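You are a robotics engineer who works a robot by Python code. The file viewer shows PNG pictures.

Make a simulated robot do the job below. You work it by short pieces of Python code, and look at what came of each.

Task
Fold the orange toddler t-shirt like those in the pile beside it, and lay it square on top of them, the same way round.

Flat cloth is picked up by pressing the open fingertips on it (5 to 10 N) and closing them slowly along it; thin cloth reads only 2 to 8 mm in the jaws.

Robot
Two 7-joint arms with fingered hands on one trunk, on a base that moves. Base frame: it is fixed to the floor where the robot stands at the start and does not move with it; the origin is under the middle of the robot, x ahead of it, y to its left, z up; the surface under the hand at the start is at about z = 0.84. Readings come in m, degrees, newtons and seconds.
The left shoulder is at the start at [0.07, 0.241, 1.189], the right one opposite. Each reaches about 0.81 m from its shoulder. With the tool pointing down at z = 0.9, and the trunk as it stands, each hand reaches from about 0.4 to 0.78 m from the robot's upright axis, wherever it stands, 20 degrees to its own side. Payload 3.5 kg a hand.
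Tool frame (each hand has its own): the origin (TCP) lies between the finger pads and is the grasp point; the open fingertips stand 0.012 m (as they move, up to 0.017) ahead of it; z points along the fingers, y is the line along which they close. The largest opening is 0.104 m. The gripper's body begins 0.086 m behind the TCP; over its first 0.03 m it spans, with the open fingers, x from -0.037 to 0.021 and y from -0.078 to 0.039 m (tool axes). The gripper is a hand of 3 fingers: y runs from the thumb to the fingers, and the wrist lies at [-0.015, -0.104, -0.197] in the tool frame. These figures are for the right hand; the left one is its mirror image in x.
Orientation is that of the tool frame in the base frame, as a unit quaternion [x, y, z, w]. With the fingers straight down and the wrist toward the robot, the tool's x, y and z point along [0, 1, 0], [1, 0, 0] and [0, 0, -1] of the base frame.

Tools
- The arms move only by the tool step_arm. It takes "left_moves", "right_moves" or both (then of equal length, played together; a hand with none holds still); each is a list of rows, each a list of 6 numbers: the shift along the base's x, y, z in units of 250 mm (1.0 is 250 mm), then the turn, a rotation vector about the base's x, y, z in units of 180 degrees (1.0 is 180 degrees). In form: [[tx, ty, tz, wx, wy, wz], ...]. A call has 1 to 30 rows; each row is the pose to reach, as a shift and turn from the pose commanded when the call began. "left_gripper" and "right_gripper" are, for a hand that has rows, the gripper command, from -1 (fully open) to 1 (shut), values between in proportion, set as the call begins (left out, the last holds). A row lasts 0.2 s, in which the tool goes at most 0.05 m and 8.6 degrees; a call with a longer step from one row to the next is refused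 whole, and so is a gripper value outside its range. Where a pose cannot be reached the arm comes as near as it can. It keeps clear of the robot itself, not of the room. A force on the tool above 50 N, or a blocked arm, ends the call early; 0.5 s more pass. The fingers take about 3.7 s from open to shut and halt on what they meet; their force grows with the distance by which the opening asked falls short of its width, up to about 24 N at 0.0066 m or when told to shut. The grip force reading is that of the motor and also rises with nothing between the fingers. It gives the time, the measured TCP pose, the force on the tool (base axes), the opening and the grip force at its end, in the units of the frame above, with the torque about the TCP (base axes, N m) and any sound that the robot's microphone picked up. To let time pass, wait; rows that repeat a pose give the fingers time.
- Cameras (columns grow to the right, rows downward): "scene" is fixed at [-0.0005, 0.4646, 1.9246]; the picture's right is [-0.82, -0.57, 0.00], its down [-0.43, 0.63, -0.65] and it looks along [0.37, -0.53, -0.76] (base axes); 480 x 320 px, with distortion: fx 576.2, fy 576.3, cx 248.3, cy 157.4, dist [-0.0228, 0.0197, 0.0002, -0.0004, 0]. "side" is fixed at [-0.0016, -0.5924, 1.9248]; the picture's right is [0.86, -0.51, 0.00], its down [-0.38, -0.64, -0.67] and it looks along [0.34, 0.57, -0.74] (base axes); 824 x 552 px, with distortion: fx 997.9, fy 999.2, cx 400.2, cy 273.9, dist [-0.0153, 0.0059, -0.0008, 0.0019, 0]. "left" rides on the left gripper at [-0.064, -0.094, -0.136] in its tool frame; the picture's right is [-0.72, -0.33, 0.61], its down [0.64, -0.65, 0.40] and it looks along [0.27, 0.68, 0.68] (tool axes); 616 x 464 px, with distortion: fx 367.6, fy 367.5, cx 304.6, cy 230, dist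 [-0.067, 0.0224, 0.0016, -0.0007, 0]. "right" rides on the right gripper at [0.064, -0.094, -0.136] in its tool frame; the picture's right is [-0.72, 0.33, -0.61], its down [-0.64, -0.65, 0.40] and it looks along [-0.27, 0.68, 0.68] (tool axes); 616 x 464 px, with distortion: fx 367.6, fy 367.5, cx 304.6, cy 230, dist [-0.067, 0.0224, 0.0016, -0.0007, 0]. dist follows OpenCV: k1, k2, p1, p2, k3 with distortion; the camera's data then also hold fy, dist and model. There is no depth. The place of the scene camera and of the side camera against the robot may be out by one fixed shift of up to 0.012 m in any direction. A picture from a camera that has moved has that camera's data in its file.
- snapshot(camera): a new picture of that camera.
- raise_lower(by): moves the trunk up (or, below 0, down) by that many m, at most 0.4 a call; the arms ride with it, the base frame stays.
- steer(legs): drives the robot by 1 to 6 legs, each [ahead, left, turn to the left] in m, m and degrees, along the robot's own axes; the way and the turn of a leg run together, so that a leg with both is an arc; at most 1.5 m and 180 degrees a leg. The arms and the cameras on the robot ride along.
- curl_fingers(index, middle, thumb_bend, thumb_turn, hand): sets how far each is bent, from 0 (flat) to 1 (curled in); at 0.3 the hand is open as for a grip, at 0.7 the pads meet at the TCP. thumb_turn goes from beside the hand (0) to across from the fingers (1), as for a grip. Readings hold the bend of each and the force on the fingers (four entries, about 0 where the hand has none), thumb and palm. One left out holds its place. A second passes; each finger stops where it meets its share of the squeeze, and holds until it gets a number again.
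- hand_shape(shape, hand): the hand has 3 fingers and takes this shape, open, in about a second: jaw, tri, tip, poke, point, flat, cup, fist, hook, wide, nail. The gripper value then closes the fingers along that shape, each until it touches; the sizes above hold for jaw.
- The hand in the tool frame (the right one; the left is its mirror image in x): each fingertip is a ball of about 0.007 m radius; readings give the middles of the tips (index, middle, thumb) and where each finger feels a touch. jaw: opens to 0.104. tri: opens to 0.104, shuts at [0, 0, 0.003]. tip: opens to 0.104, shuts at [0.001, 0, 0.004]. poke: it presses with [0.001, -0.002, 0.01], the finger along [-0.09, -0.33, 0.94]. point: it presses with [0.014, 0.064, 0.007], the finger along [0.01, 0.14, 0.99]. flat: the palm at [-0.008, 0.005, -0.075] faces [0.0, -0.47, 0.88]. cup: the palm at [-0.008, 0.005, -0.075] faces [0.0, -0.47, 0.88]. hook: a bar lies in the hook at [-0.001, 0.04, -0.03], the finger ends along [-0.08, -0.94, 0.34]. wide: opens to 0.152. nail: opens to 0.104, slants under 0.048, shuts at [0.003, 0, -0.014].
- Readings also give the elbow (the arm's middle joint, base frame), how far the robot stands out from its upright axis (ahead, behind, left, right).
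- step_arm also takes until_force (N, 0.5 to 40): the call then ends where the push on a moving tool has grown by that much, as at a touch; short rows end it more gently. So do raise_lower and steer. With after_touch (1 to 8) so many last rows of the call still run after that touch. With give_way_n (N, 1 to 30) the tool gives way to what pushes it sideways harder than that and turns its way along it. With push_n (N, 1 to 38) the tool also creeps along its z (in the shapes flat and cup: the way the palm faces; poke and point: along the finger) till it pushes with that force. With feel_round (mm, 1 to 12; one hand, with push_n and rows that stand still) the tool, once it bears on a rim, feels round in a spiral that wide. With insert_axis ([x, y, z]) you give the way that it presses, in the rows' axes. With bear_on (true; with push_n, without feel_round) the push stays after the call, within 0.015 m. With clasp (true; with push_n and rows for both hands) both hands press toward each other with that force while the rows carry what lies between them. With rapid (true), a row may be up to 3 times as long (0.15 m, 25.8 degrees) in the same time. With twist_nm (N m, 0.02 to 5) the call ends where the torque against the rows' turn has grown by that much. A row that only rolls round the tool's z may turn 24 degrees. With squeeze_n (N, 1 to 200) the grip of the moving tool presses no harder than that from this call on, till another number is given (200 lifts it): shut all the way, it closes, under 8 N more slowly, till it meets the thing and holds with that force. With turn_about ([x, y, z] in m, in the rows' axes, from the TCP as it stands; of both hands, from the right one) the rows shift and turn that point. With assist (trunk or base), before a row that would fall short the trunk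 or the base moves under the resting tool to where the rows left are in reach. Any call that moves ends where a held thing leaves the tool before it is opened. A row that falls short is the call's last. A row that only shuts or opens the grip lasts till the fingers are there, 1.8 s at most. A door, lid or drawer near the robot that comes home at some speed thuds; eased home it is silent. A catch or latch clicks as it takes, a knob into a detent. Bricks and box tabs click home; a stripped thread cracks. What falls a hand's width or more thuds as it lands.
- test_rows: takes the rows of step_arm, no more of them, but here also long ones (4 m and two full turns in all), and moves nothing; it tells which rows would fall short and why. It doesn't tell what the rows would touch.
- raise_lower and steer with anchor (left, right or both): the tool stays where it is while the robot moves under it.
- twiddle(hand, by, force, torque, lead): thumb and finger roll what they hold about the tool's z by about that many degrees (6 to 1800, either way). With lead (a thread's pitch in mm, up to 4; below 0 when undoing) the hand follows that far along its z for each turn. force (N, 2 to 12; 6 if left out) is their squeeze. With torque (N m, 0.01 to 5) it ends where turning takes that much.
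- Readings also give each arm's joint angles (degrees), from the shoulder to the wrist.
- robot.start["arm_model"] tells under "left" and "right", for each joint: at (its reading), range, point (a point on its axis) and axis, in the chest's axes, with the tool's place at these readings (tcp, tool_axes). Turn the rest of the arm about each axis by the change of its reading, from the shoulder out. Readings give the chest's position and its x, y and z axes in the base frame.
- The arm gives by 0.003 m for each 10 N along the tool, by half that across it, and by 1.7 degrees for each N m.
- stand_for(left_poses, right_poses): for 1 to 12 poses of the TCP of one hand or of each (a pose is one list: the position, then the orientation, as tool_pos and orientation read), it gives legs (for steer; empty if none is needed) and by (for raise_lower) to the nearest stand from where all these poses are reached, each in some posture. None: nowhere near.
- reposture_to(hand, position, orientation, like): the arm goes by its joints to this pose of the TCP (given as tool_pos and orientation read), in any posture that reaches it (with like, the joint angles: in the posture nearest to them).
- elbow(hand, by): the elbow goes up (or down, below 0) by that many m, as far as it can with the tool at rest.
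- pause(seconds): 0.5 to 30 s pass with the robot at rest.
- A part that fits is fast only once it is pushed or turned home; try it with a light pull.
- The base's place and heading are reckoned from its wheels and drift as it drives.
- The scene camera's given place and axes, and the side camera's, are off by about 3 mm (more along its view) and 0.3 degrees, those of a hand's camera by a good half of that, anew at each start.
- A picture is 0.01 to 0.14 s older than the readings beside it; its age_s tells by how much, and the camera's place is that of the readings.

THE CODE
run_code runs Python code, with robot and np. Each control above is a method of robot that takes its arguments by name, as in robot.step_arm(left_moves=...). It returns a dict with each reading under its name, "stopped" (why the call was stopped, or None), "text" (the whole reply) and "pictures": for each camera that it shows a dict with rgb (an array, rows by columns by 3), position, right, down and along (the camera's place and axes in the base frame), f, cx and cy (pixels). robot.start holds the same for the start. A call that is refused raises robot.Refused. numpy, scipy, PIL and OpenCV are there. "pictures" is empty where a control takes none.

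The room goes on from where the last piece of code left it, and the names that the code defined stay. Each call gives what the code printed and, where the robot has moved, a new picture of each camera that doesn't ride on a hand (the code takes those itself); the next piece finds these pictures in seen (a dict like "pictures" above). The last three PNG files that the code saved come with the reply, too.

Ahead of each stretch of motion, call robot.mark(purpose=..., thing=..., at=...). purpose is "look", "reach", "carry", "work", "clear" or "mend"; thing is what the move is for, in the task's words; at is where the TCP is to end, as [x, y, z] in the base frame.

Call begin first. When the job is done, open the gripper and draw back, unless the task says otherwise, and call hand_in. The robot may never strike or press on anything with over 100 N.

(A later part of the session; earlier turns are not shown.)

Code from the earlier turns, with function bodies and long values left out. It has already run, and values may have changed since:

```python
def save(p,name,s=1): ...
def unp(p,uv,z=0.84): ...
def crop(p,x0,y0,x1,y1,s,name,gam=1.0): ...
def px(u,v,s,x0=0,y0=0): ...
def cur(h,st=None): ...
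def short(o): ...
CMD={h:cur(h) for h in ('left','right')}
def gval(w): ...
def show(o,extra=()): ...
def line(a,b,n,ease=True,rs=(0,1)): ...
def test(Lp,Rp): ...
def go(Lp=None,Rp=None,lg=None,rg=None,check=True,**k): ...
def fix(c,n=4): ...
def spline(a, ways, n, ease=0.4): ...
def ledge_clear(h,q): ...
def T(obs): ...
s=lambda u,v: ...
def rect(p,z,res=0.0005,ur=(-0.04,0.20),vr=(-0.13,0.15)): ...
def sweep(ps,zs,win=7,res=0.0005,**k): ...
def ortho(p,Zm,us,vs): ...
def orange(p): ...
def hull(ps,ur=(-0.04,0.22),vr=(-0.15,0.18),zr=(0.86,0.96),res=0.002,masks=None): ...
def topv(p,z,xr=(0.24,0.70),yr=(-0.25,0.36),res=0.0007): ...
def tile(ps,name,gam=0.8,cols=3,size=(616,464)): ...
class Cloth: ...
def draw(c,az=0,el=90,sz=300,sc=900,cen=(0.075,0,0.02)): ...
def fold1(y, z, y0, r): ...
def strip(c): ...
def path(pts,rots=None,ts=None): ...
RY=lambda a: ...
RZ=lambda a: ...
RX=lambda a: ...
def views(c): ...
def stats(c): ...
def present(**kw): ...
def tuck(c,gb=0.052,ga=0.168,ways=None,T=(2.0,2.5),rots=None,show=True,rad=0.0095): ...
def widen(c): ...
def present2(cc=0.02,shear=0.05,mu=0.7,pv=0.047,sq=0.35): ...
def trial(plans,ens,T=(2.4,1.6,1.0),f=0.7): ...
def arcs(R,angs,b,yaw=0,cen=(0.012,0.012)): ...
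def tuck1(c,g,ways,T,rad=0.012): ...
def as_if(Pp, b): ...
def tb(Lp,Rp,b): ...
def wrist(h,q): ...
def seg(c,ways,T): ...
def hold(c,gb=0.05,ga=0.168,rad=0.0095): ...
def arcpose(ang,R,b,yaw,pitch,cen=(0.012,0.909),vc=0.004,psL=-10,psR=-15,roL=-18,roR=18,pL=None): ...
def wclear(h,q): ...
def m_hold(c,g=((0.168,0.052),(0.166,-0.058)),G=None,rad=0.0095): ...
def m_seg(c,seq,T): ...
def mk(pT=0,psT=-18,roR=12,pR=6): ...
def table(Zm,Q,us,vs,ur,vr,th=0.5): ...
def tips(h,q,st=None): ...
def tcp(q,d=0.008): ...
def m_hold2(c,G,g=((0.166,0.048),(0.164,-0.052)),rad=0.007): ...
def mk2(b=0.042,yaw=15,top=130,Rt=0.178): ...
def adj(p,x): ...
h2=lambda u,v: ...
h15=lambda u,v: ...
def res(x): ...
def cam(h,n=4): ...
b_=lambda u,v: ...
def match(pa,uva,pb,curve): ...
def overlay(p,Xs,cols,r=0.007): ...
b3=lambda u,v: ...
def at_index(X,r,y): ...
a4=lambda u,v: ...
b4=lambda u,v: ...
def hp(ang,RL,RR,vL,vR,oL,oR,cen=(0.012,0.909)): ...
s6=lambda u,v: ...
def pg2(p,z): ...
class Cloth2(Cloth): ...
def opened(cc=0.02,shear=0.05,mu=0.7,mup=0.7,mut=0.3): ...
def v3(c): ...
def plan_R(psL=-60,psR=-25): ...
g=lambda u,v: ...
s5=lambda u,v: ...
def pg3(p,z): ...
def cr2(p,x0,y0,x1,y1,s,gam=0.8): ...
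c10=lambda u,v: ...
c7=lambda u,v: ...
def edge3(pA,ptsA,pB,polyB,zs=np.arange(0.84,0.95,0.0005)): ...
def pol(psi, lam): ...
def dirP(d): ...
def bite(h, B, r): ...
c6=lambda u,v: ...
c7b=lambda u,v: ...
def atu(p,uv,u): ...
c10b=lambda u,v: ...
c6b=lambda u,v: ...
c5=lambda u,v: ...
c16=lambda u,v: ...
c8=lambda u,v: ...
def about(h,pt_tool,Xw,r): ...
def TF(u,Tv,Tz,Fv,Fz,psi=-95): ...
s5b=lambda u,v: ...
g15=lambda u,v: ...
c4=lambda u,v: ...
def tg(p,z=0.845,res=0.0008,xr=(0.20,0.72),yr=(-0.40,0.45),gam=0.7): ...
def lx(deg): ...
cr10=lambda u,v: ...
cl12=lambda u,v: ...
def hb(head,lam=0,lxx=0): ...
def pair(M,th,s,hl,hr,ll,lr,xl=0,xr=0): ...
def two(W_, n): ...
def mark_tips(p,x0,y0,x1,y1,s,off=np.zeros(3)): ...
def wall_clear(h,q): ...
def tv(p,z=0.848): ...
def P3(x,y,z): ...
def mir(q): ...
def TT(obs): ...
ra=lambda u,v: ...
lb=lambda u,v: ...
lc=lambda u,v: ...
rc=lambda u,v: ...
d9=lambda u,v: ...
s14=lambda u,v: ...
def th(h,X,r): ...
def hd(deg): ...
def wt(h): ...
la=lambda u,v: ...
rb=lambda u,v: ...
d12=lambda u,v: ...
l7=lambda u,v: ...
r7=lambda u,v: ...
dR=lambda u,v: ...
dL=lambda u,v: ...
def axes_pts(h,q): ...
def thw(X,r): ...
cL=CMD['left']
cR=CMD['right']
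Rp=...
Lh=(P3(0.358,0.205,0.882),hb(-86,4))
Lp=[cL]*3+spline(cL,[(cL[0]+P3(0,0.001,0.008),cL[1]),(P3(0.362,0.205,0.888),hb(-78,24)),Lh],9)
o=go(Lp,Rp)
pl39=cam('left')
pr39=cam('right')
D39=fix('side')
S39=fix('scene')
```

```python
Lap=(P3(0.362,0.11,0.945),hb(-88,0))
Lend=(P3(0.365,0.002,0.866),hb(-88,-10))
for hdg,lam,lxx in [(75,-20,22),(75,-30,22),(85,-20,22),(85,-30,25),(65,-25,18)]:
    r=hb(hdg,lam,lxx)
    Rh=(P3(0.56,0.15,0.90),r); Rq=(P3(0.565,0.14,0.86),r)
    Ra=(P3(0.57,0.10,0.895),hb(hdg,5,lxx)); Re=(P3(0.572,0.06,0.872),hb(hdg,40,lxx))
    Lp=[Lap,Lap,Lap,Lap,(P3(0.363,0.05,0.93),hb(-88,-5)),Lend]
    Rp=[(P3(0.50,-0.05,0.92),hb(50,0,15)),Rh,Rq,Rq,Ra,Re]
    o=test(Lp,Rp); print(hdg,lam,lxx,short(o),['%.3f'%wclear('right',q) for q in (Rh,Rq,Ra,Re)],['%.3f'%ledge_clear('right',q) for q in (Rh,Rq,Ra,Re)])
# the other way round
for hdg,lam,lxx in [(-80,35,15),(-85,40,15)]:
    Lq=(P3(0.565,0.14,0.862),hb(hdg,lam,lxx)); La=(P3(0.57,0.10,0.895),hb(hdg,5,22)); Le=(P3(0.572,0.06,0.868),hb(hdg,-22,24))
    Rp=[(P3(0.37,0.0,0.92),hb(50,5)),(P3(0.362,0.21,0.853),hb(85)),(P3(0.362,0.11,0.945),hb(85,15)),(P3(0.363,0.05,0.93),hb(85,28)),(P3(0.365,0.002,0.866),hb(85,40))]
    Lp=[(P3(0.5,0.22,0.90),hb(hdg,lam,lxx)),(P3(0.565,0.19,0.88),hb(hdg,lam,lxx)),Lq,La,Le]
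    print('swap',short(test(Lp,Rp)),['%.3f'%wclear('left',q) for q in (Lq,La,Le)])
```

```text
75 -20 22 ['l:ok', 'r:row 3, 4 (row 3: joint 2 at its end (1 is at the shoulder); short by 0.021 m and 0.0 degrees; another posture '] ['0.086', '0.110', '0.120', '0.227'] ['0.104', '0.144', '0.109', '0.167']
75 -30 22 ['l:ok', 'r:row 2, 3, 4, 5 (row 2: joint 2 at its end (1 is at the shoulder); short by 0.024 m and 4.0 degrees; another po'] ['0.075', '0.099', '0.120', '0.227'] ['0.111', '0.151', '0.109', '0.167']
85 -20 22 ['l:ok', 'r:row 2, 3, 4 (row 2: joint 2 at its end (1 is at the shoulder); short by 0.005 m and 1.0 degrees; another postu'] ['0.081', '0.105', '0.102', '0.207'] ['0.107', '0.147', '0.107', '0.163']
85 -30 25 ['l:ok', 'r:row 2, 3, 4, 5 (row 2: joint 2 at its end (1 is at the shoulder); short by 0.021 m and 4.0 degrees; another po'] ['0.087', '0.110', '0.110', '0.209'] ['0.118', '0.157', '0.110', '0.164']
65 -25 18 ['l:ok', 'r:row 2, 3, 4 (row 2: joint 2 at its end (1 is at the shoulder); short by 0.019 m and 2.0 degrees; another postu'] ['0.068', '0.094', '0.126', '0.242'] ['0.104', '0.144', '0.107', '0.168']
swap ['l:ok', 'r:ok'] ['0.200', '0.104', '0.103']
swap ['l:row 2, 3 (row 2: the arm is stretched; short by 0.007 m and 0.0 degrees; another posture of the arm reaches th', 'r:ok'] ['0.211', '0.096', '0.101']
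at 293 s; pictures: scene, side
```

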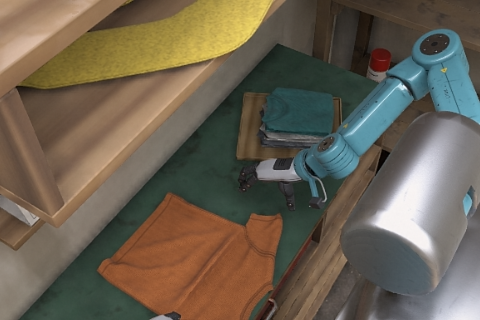

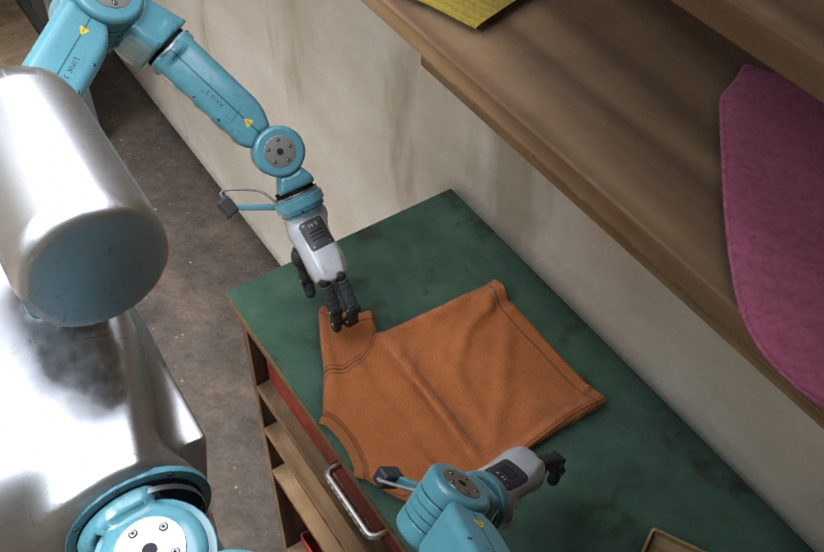

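```python
rLh=hb(-80,35,15); rRs=hb(87,0)
Lw=[(P3(0.41,0.225,0.895),hb(-85,12,4)),(P3(0.49,0.215,0.895),hb(-82,26,10)),(P3(0.545,0.19,0.882),hb(-80,33,14)),(P3(0.562,0.172,0.876),rLh)]
Rw=[(P3(0.375,-0.09,0.915),hb(32,7)),(P3(0.365,0.04,0.915),hb(60,4)),(P3(0.361,0.16,0.90),hb(80,1)),(P3(0.361,0.217,0.876),rRs)]
Lp,Rp=two(list(zip(Lw,Rw)),16)
print(short(test(Lp,Rp)), min(wclear('left',q) for q in Lp))
robot.mark(purpose='reach',thing='left sleeve tip and left side seam of the orange t-shirt',at=[0.361,0.217,0.853])
o=go(Lp,Rp,lg=gval(0.045),rg=gval(0.037)); show(o); print(wt('left'),wt('right'))
pl40=cam('left'); pr40=cam('right'); D40=fix('side'); S40=fix('scene')
save(np.hstack([cr2(pl40,0,0,616,464,1),cr2(pr40,0,0,616,464,1)]),'b.png',1.5)
```

```text
['l:ok', 'r:ok'] 0.15413345445958093
t 299.5 stopped None
left [0.5621, 0.1714, 0.8753] F [-1.2, 0.6, -2.1] open 0.0445 gf 0.1 ff [0.1, 0.0, 0.1, 0.0, 0.0, 0.0] tips [[-0.0056, 0.0294, 0.0038], [0.0113, 0.0303, 0.0037], [0.0004, -0.0295, 0.0024]]
right [0.3615, 0.2169, 0.8757] F [-0.1, 0.4, 0.1] open 0.037 gf 0.0 ff [0.0, 0.1, 0.0, 0.1, 0.1, 0.1] tips [[0.0065, 0.0246, 0.0038], [-0.0107, 0.0249, 0.0035], [-0.0003, -0.0268, 0.0038]]
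[array([0.5577, 0.1446, 0.8884]), array([0.5738, 0.1469, 0.8932]), array([0.5634, 0.1939, 0.8561])] [array([0.3562, 0.2418, 0.872 ]), array([0.3734, 0.2413, 0.8724]), array([0.3605, 0.1901, 0.8717])]
at 300 s; pictures: scene, side, b.png
```

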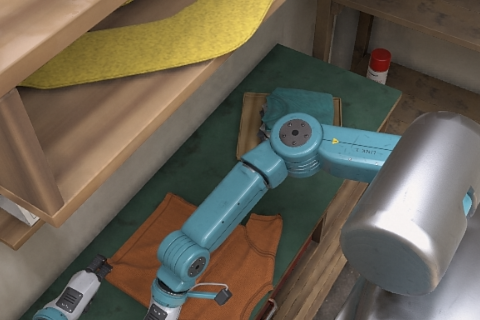

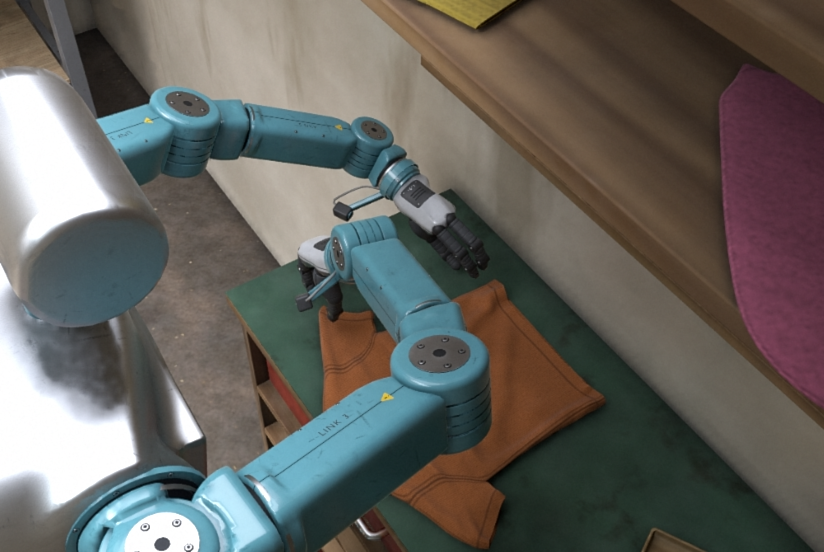

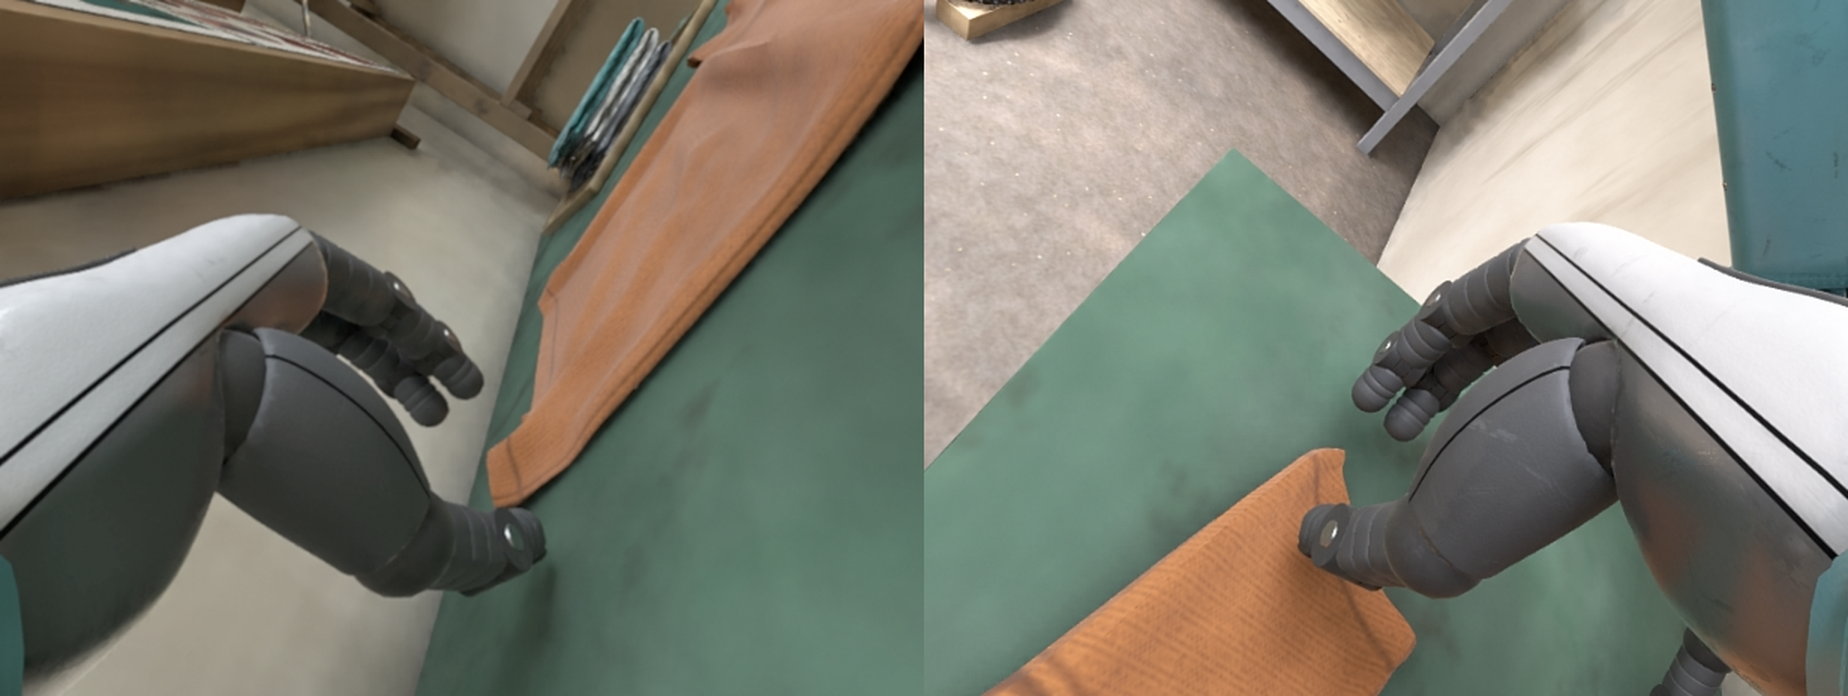

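```python
crop(pr40,200,270,340,450,7,'a.png',0.9)
print('tip',TT([(pr40,px(1343-924,449,1.5)),(D39,px(238,153,10,300,290))]))
print('seam stitch',TT([(pr40,px(1312-924,450,1.5)),(D39,px(195,205,10,300,290))]))
print('lower',TT([(pr40,px(1416-924,640,1.5)),(D39,px(715,205,10,300,290))]))
```

```text
tip (array([0.3669, 0.2348, 0.8442]), array([0.0003, 0.0003]))
seam stitch (array([0.3535, 0.2226, 0.8519]), array([0.0009, 0.0009]))
lower (array([0.4151, 0.1838, 0.8543]), array([0.0004, 0.0004]))
at 300 s; pictures: a.png
```

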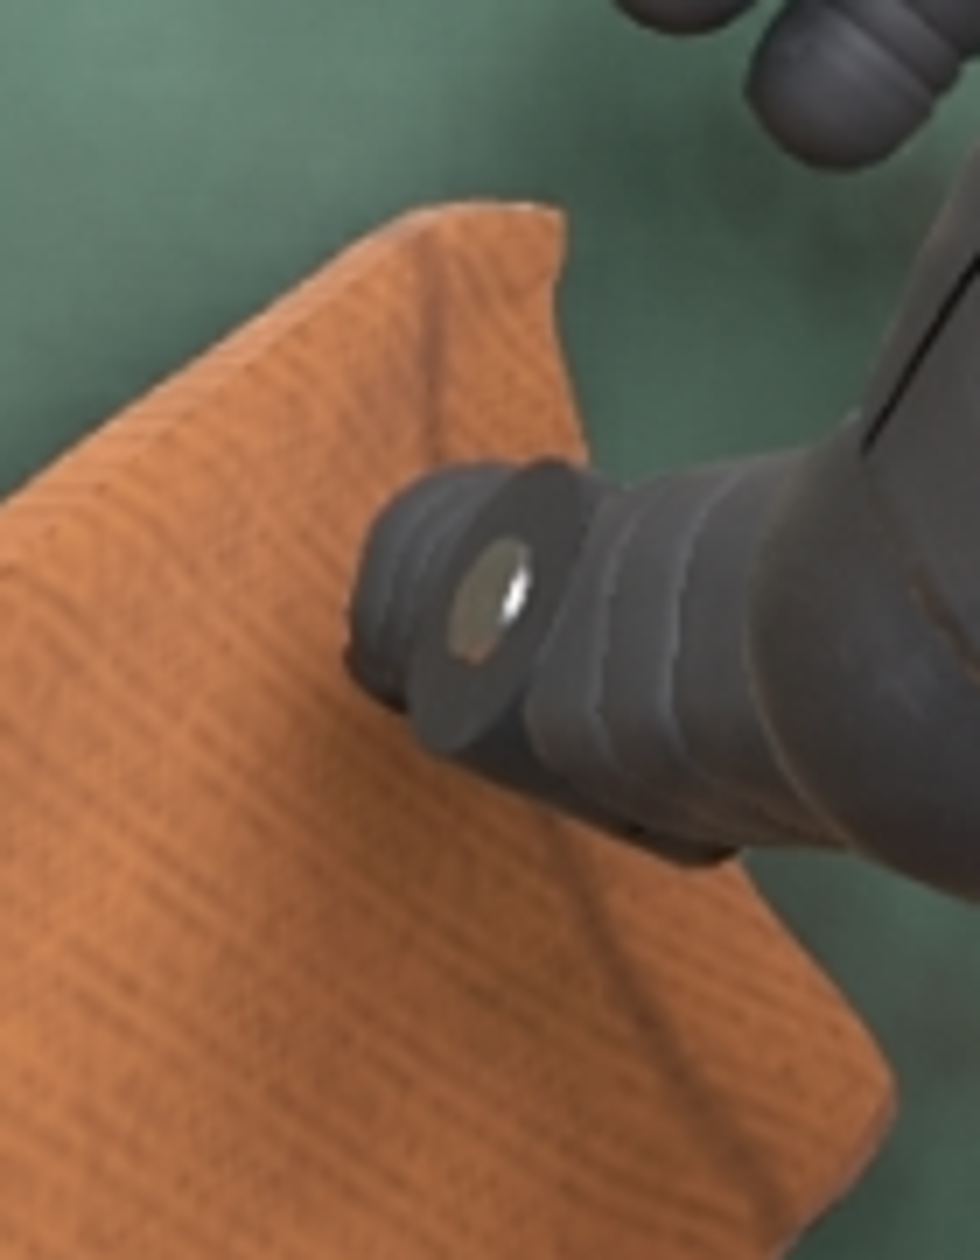

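```python
Rq=(P3(0.362,0.224,0.857),rRs)
o=go(None,line(CMD['right'],Rq,3))
o=go(None,[Rq]*5,push_n=5); show(o)
c=CMD['right']
Rp=line(c,(c[0]+P3(0,-0.012,0),c[1]),7,ease=False)+[(c[0]+P3(0,-0.012,0),c[1])]*2
o=go(None,Rp,rg=1,push_n=5); show(o); print(wt('right'))
pr41=cam('right'); D41=fix('side')
save(np.hstack([cr2(pr41,150,200,450,464,3),cr2(D41,290,270,378,358,9)]),'b.png')
```

```text
t 301.7 stopped None
left [0.5619, 0.1714, 0.8753] F [-0.8, 0.5, -1.1] open 0.0445 gf 0.1 ff [0.1, 0.1, 0.0, 0.0, 0.0, 0.0] tips [[-0.0056, 0.0294, 0.0038], [0.0113, 0.0303, 0.0037], [0.0004, -0.0295, 0.0024]]
right [0.3622, 0.2238, 0.853] F [0.2, -0.6, 6.1] open 0.0375 gf 0.0 ff [0.0, 0.0, 0.0, 0.0, 0.0, 0.1] tips [[0.0065, 0.0246, 0.0038], [-0.0107, 0.0249, 0.0035], [-0.0003, -0.0268, 0.0038]]
t 304.0 stopped None
left [0.562, 0.1713, 0.8753] F [-0.7, 0.4, -1.3] open 0.0445 gf 0.0 ff [0.1, 0.0, 0.0, 0.0, 0.1, 0.1] tips [[-0.0056, 0.0294, 0.0038], [0.0113, 0.0303, 0.0037], [0.0004, -0.0295, 0.0024]]
right [0.3621, 0.2111, 0.8517] F [-0.8, -1.2, 2.8] open 0.0 gf 23.6 ff [0.1, 0.0, 0.0, 0.0, 0.0, 0.0] tips [[0.0067, -0.0002, 0.0031], [-0.0119, -0.0015, 0.0023], [-0.0013, -0.0096, 0.0008]]
[array([0.3554, 0.2112, 0.8486]), array([0.3739, 0.209 , 0.8494]), array([0.3629, 0.2014, 0.8509])]
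at 304 s; pictures: scene, side, b.png
```

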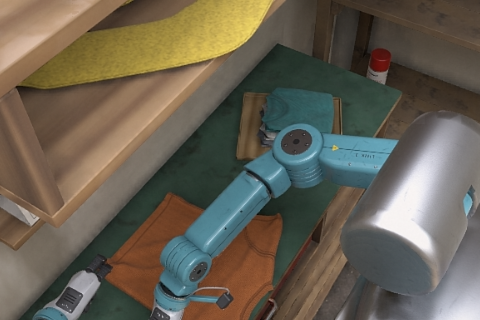

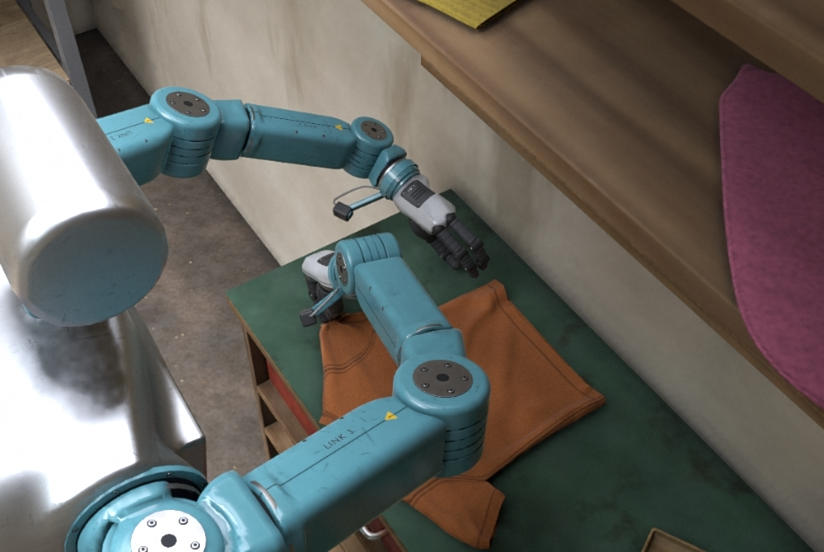

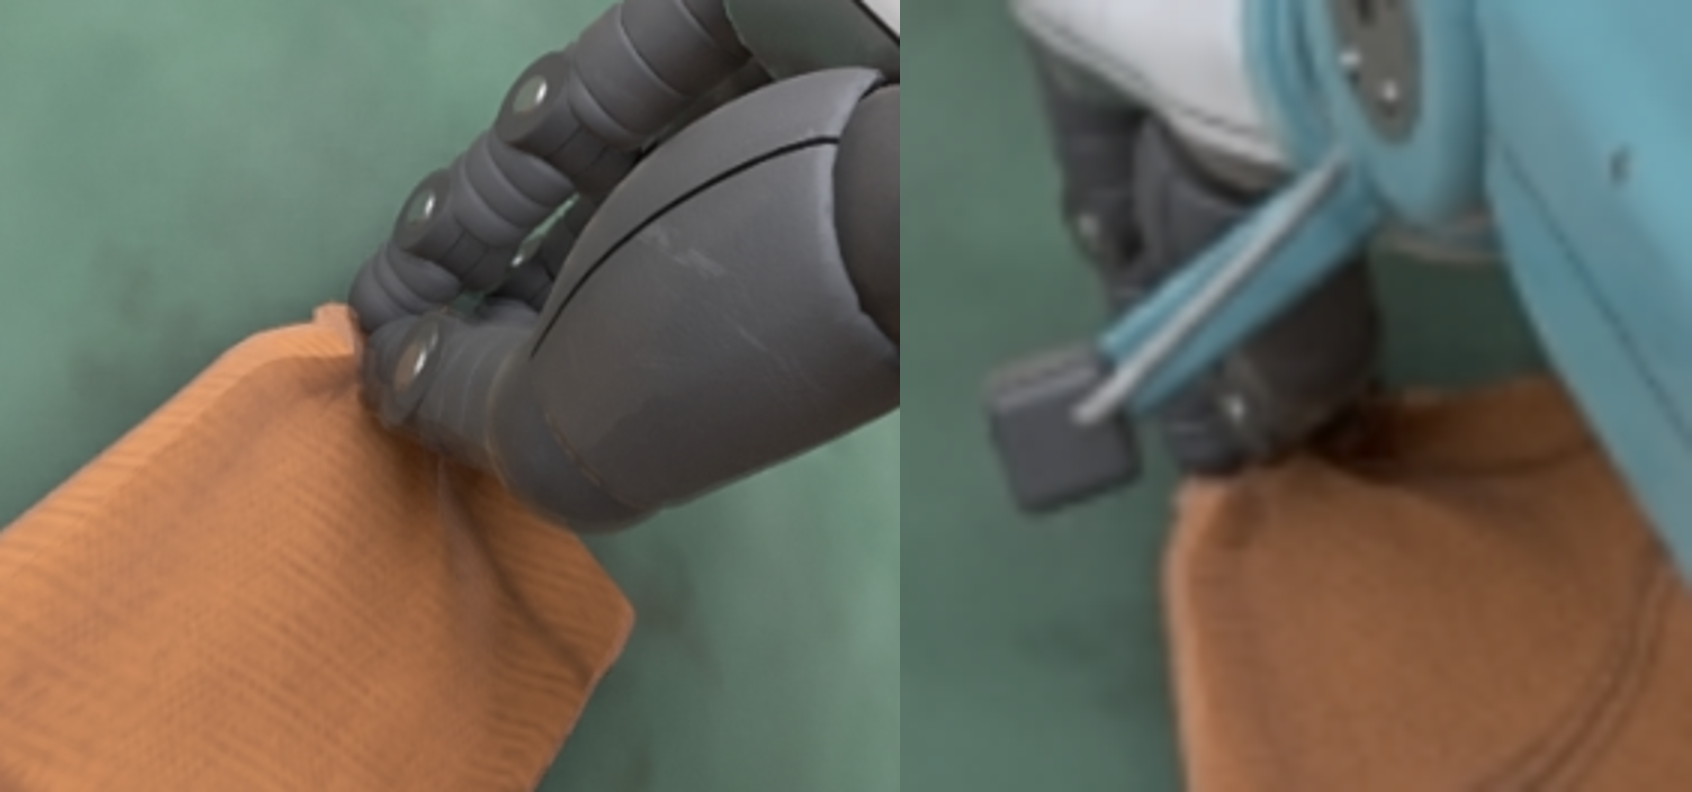

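```python
BO=np.array([0,-0.005,0.002])
def atb(B,r,off=BO): return (np.array(B,float)-r.apply(off),r)
B_0=CMD['right'][0]+CMD['right'][1].apply(BO); print(B_0)
def arcS(t):
    a=np.radians(t); return atb((0.362+0.002*t/180,0.1005+0.1055*np.cos(a),0.851+0.097*np.sin(a)+0.010*t/180),hb(87,40*t/180))
Rp=[arcS(t) for t in (4,12,22,34,46,58,70,80,88,92)]
robot.mark(purpose='work',thing='fold the left side of the orange t-shirt in',at=[float(x) for x in arcS(180)[0]])
o=go(None,Rp); show(o)
pl42=cam('left'); pr42=cam('right'); D42=fix('side'); S42=fix('scene')
save(np.hstack([cr2(pl42,0,0,616,464,1),cr2(pr42,0,0,616,464,1)]),'b.png',1.5)
save(np.hstack([tv(D42),tv(S42)[:,100:]]),'a.png')
```

```text
[0.3619 0.2061 0.8497]
t 305.5 stopped stopped in row 4 (right hand): the held thing left the tool; the commanded pose is now the measured one
left [0.562, 0.1711, 0.8755] F [-1.5, 0.6, -1.8] open 0.0445 gf 0.1 ff [0.1, 0.0, 0.0, 0.0, 0.0, 0.0] tips [[-0.0056, 0.0294, 0.0038], [0.0113, 0.0303, 0.0037], [0.0004, -0.0295, 0.0024]]
right [0.3625, 0.1974, 0.9006] F [-0.3, 0.6, 0.1] open 0.0 gf 23.9 ff [0.0, 0.1, 0.0, 0.1, 0.0, 0.1] tips [[0.006, -0.0035, 0.0024], [-0.0121, -0.0033, 0.003], [-0.0021, -0.0018, 0.0007]]
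at 306 s; pictures: scene, side, b.png, a.png
```

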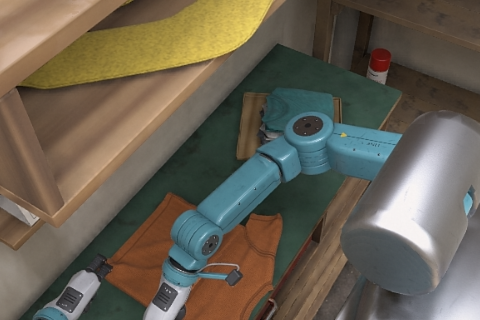

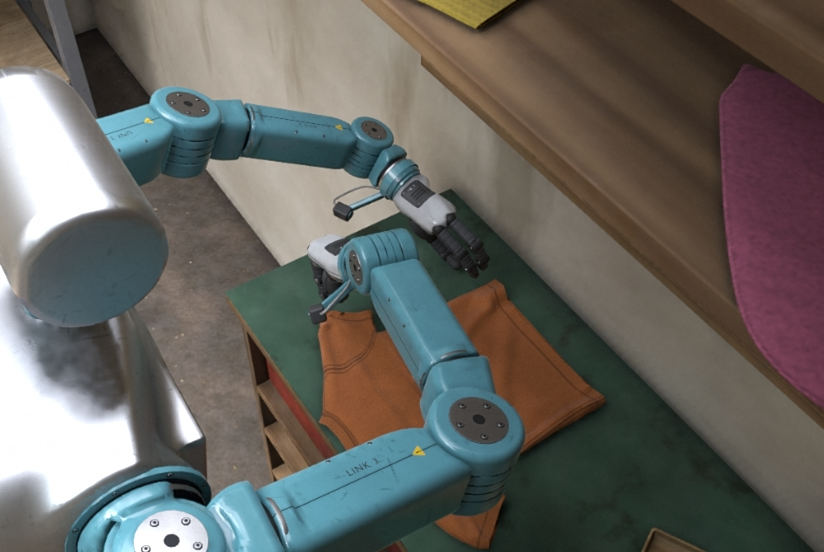

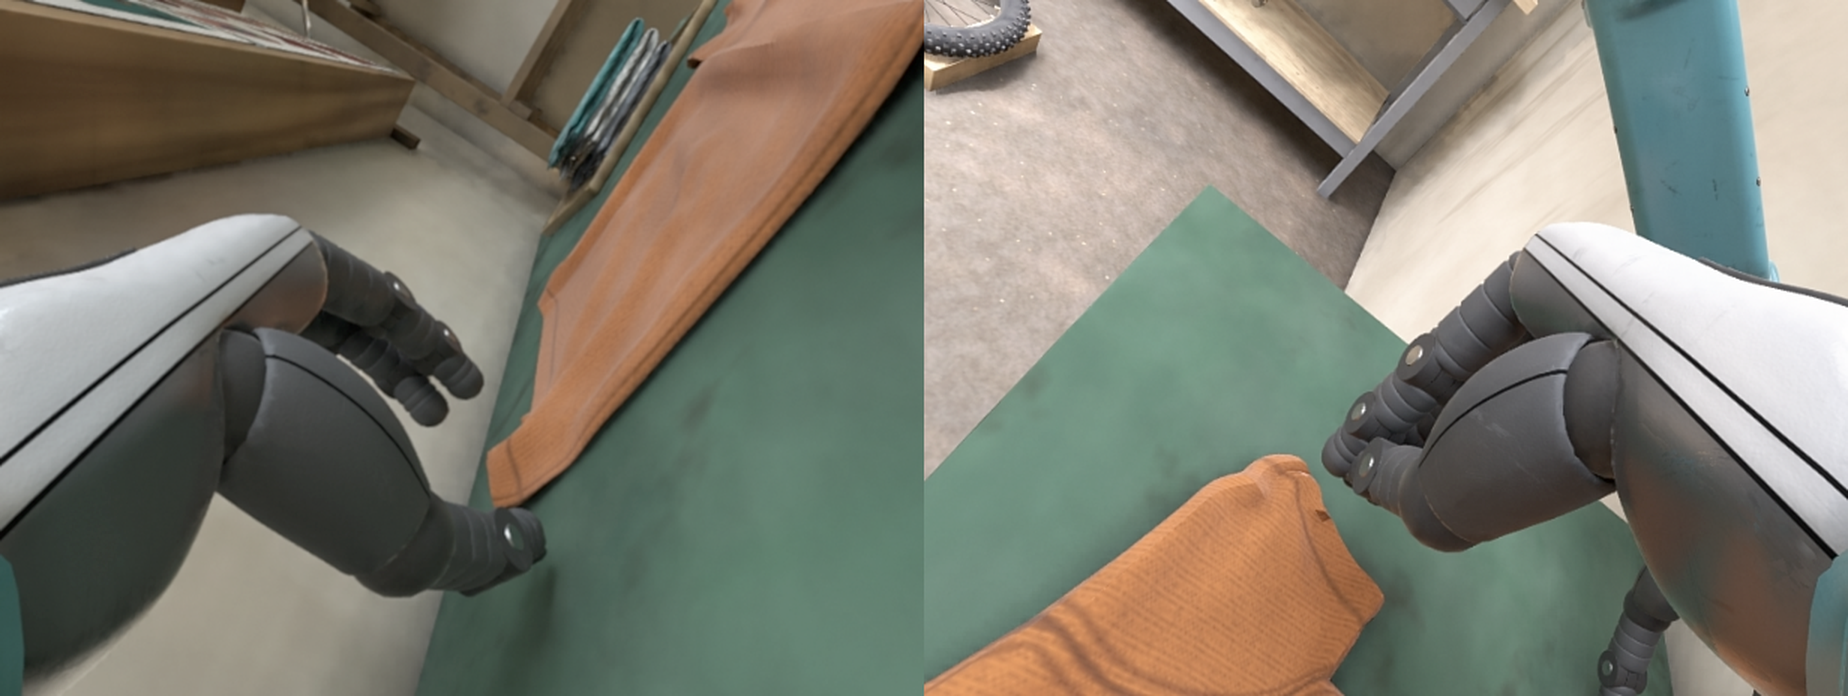

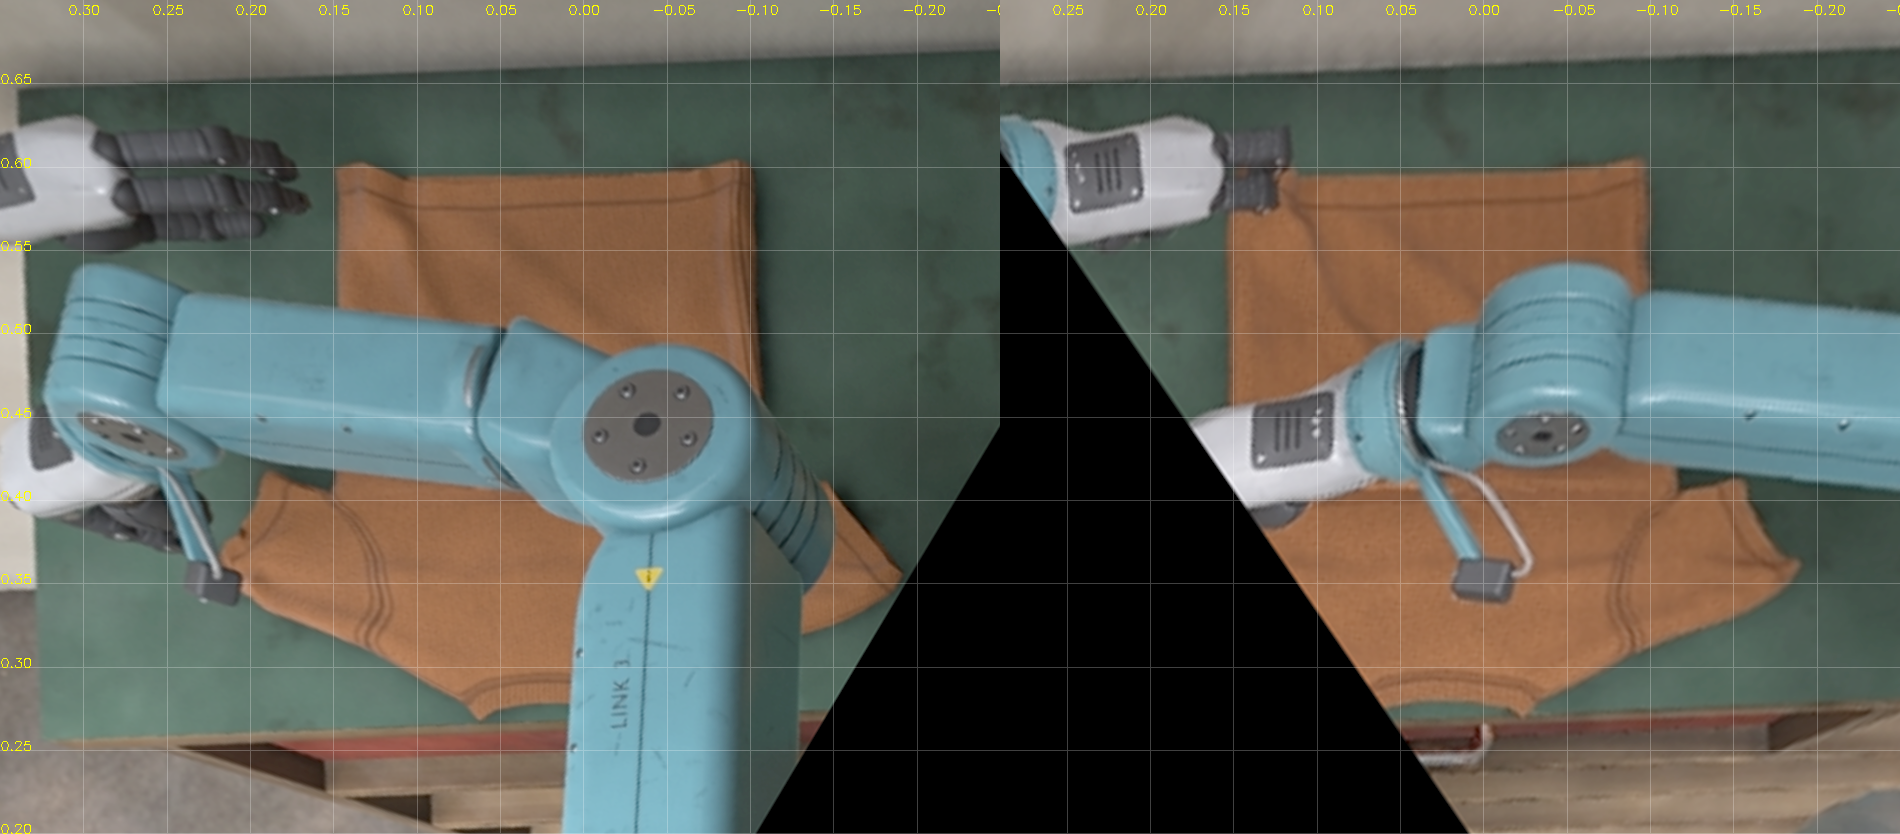

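```python
crop(pr42,150,280,330,464,7,'a.png',0.9)
save(cr2(D42,300,290,390,360,14),'c.png')
```

```text
at 306 s; pictures: a.png, c.png
```

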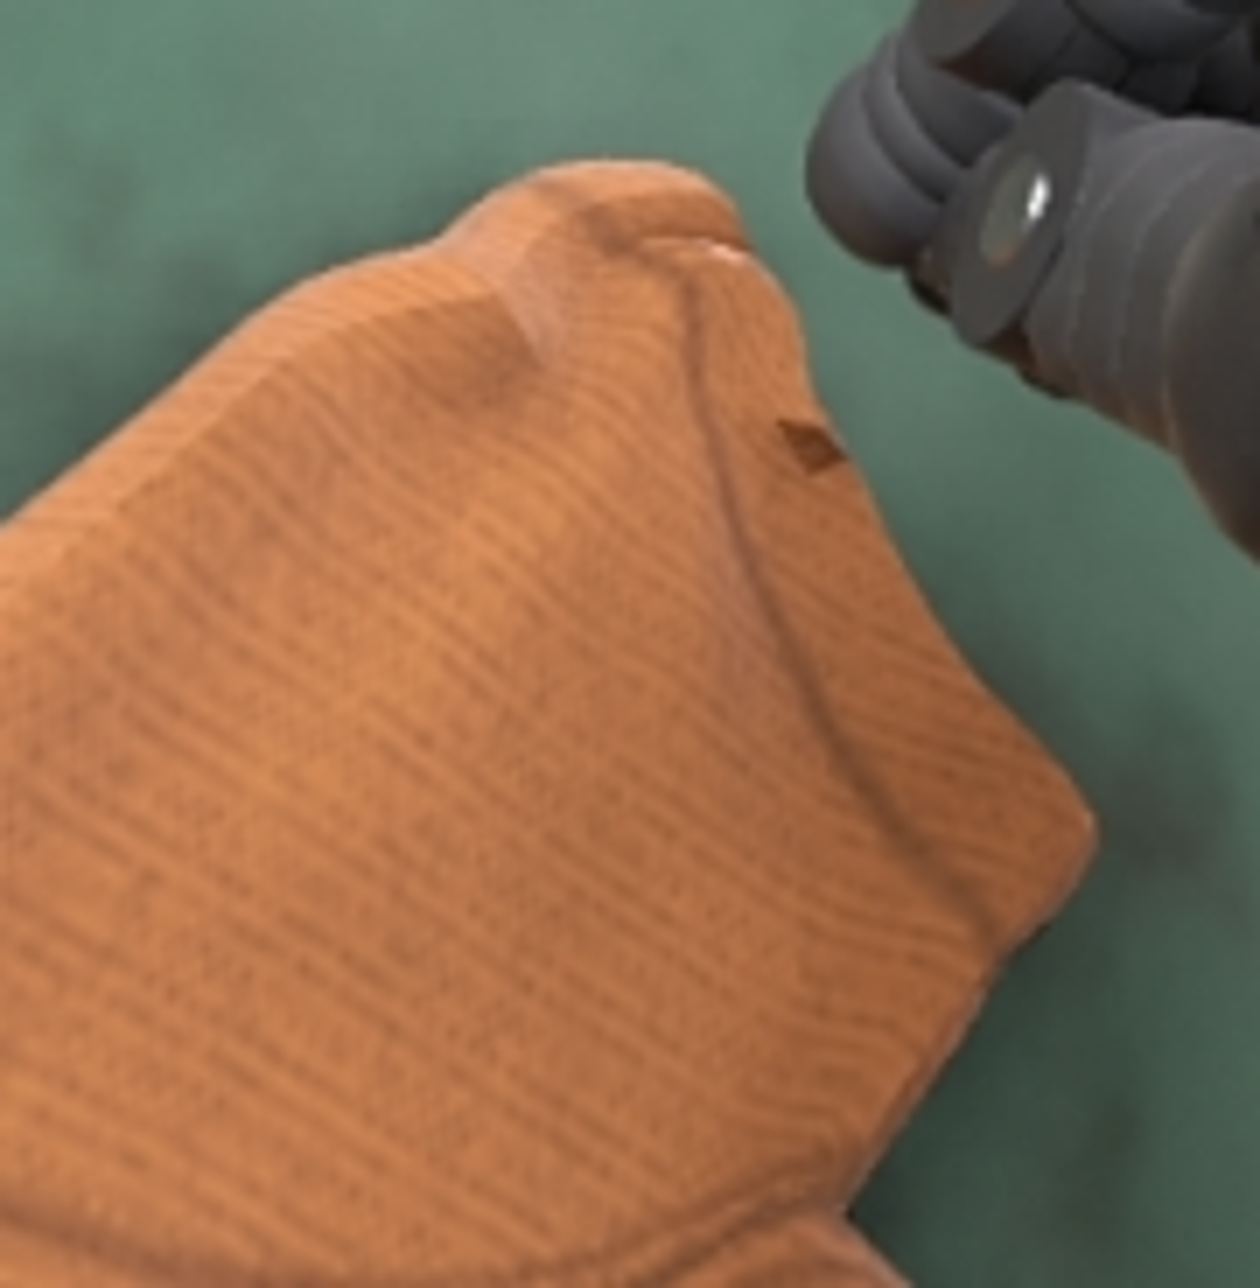

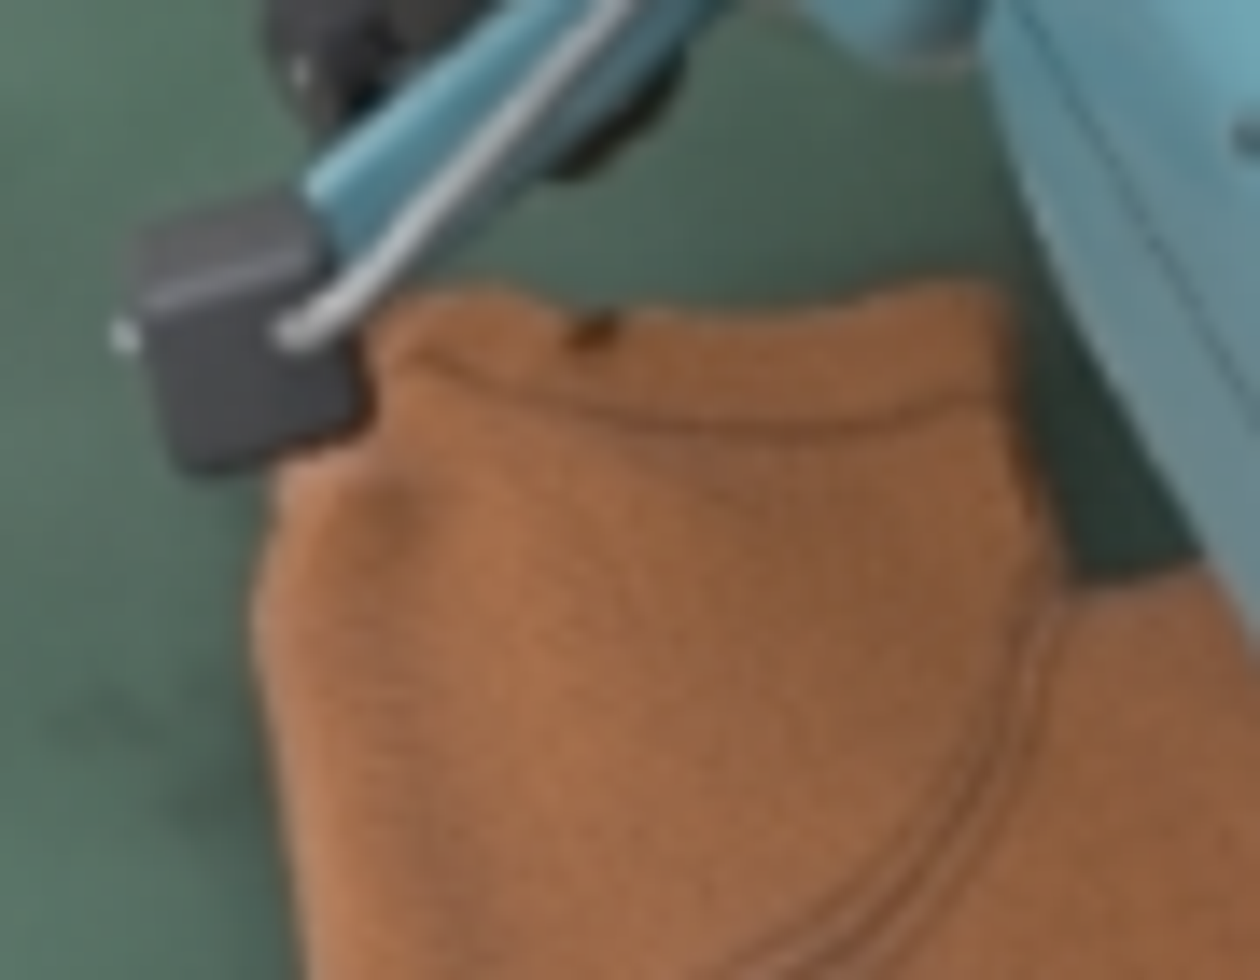

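```python
P=lambda u,v: px(u,v,7,150,280); Q=lambda u,v: px(u,v,14,300,290)
print('lower corner',TT([(pr42,P(1098,830)),(D42,Q(998,285))]))
print('spot',TT([(pr42,P(815,447)),(D42,Q(595,332))]))
print('stitch lower',TT([(pr42,P(998,955)),(D42,Q(995,398))]))
print('stitch dent',TT([(pr42,P(680,275)),(D42,Q(420,355))]))
print('dent',TT([(pr42,P(490,370)),(D42,Q(395,500))]))
print('armpit',TT([(pr42,P(848,1212)),(D42,Q(1070,585))]))
eD=[Q(*q) for q in [(400,300),(450,287),(500,285),(560,315),(640,308),(720,318),(800,315),(860,298),(920,280),(998,285)]]
eD=np.array(eD); eDd=np.array([eD[i]+(eD[i+1]-eD[i])*t for i in range(len(eD)-1) for t in np.linspace(0,1,12)])
for q in [(750,250),(800,330),(845,450),(900,560),(960,670),(1030,745)]:
    best=min((TT([(pr42,P(*q)),(D42,tuple(e))]) for e in eDd),key=lambda r:r[1][0]); print(q,best)
```

```text
lower corner (array([0.4164, 0.1866, 0.8517]), array([0., 0.]))
spot (array([0.379 , 0.2016, 0.8524]), array([0.0002, 0.0002]))
stitch lower (array([0.4075, 0.1716, 0.855 ]), array([0.0002, 0.0002]))
stitch dent (array([0.3651, 0.213 , 0.8453]), array([0., 0.]))
dent (array([0.3495, 0.1889, 0.8572]), array([0.0006, 0.0006]))
armpit (array([0.4046, 0.1522, 0.8483]), array([0.0002, 0.0002]))
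(750, 250) (array([0.3643, 0.2095, 0.8588]), array([0., 0.]))
(800, 330) (array([0.3495, 0.1752, 0.9036]), array([0., 0.]))
(845, 450) (array([0.3297, 0.1392, 0.9515]), array([0., 0.]))
(900, 560) (array([0.3525, 0.1572, 0.9179]), array([0., 0.]))
(960, 670) (array([0.3454, 0.1423, 0.9378]), array([0., 0.]))
(1030, 745) (array([0.3208, 0.1167, 0.9807]), array([0., 0.]))
at 306 s; pictures: none, as the robot has not moved
```

```python
CMD['right']=cur('right')
rP=hb(76,0); Fc=P3(0.369,0.205,0); C=Fc-0.0245*hd(76)
Rq=(P3(C[0],C[1],0.858),rP); print(Rq[0])
robot.mark(purpose='mend',thing='left sleeve of the orange t-shirt',at=[float(C[0]),float(C[1]),0.853])
Rp=line(CMD['right'],(Rq[0]+P3(0,0,0.012),rP),7)
o=go(None,Rp,rg=gval(0.037)); show(o)
```

```text
[0.3631 0.1812 0.858 ]
t 307.3 stopped None
left [0.5621, 0.1715, 0.8753] F [-1.9, 0.5, -1.6] open 0.0445 gf 0.1 ff [0.0, 0.1, 0.1, 0.0, 0.0, 0.0] tips [[-0.0056, 0.0294, 0.0038], [0.0113, 0.0303, 0.0037], [0.0004, -0.0295, 0.0024]]
right [0.3636, 0.1815, 0.8699] F [-0.5, 0.3, 0.0] open 0.0355 gf 0.0 ff [0.1, 0.0, 0.0, 0.0, 0.0, 0.0] tips [[0.006, 0.0254, 0.0052], [-0.0113, 0.026, 0.0044], [0.0001, -0.0269, 0.0029]]
at 307 s; pictures: scene, side
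```

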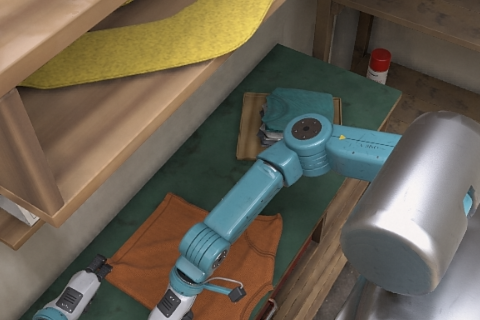

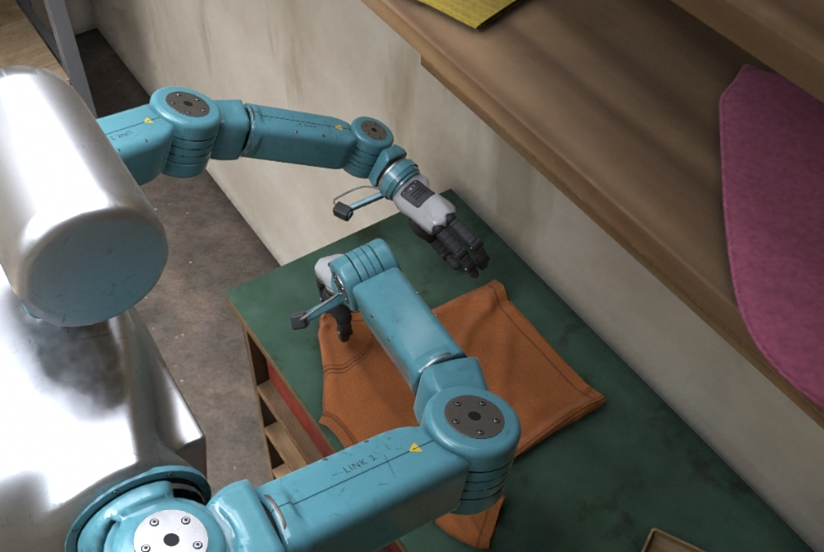

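```python
rP=hb(76,2); Rq=(P3(0.3638,0.184,0.857),rP)
o=go(None,line(CMD['right'],Rq,2)+[Rq]*5,push_n=5.5) if False else go(None,line(CMD['right'],Rq,2))
o=go(None,[Rq]*4,push_n=5.5); show(o); print(wt('right'))
pr43=cam('right')
c=CMD['right']; d=-0.008*hd(76)
Rp=line(c,(c[0]+d,c[1]),7,ease=False)+[(c[0]+d,c[1])]*2
o=go(None,Rp,rg=1,push_n=5.5); show(o); print(wt('right'))
pr44=cam('right'); D44=fix('side')
save(np.hstack([cr2(pr43,150,200,450,464,3),cr2(pr44,150,200,450,464,3)]),'b.png')
```

```text
t 310.0 stopped None
left [0.5619, 0.1713, 0.8752] F [-1.6, 0.4, -1.6] open 0.0445 gf 0.1 ff [0.1, 0.0, 0.0, 0.1, 0.0, 0.0] tips [[-0.0056, 0.0294, 0.0038], [0.0113, 0.0303, 0.0037], [0.0004, -0.0295, 0.0024]]
right [0.3637, 0.1849, 0.8537] F [0.0, -0.9, 5.1] open 0.037 gf 0.1 ff [0.0, 0.0, 0.0, 0.0, 0.1, 0.0] tips [[0.006, 0.0254, 0.0052], [-0.0113, 0.026, 0.0044], [0.0001, -0.0269, 0.0029]]
[array([0.3641, 0.2111, 0.8493]), array([0.381 , 0.2075, 0.8501]), array([0.3571, 0.1589, 0.8499])]
t 312.3 stopped None
left [0.5619, 0.1714, 0.8754] F [-2.0, 0.5, -1.6] open 0.0445 gf 0.1 ff [0.0, 0.1, 0.1, 0.0, 0.0, 0.1] tips [[-0.0056, 0.0294, 0.0038], [0.0113, 0.0303, 0.0037], [0.0004, -0.0295, 0.0024]]
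right [0.3612, 0.1774, 0.8531] F [-0.5, -0.4, 4.0] open 0.0 gf 24.6 ff [0.1, 0.1, 0.0, 0.0, 0.1, 0.0] tips [[0.0057, -0.0021, 0.0028], [-0.009, -0.0014, 0.0023], [-0.0007, -0.0144, 0.0017]]
[array([0.3552, 0.1769, 0.8502]), array([0.3696, 0.1739, 0.8507]), array([0.3584, 0.1633, 0.8509])]
at 312 s; pictures: scene, side, b.png
```

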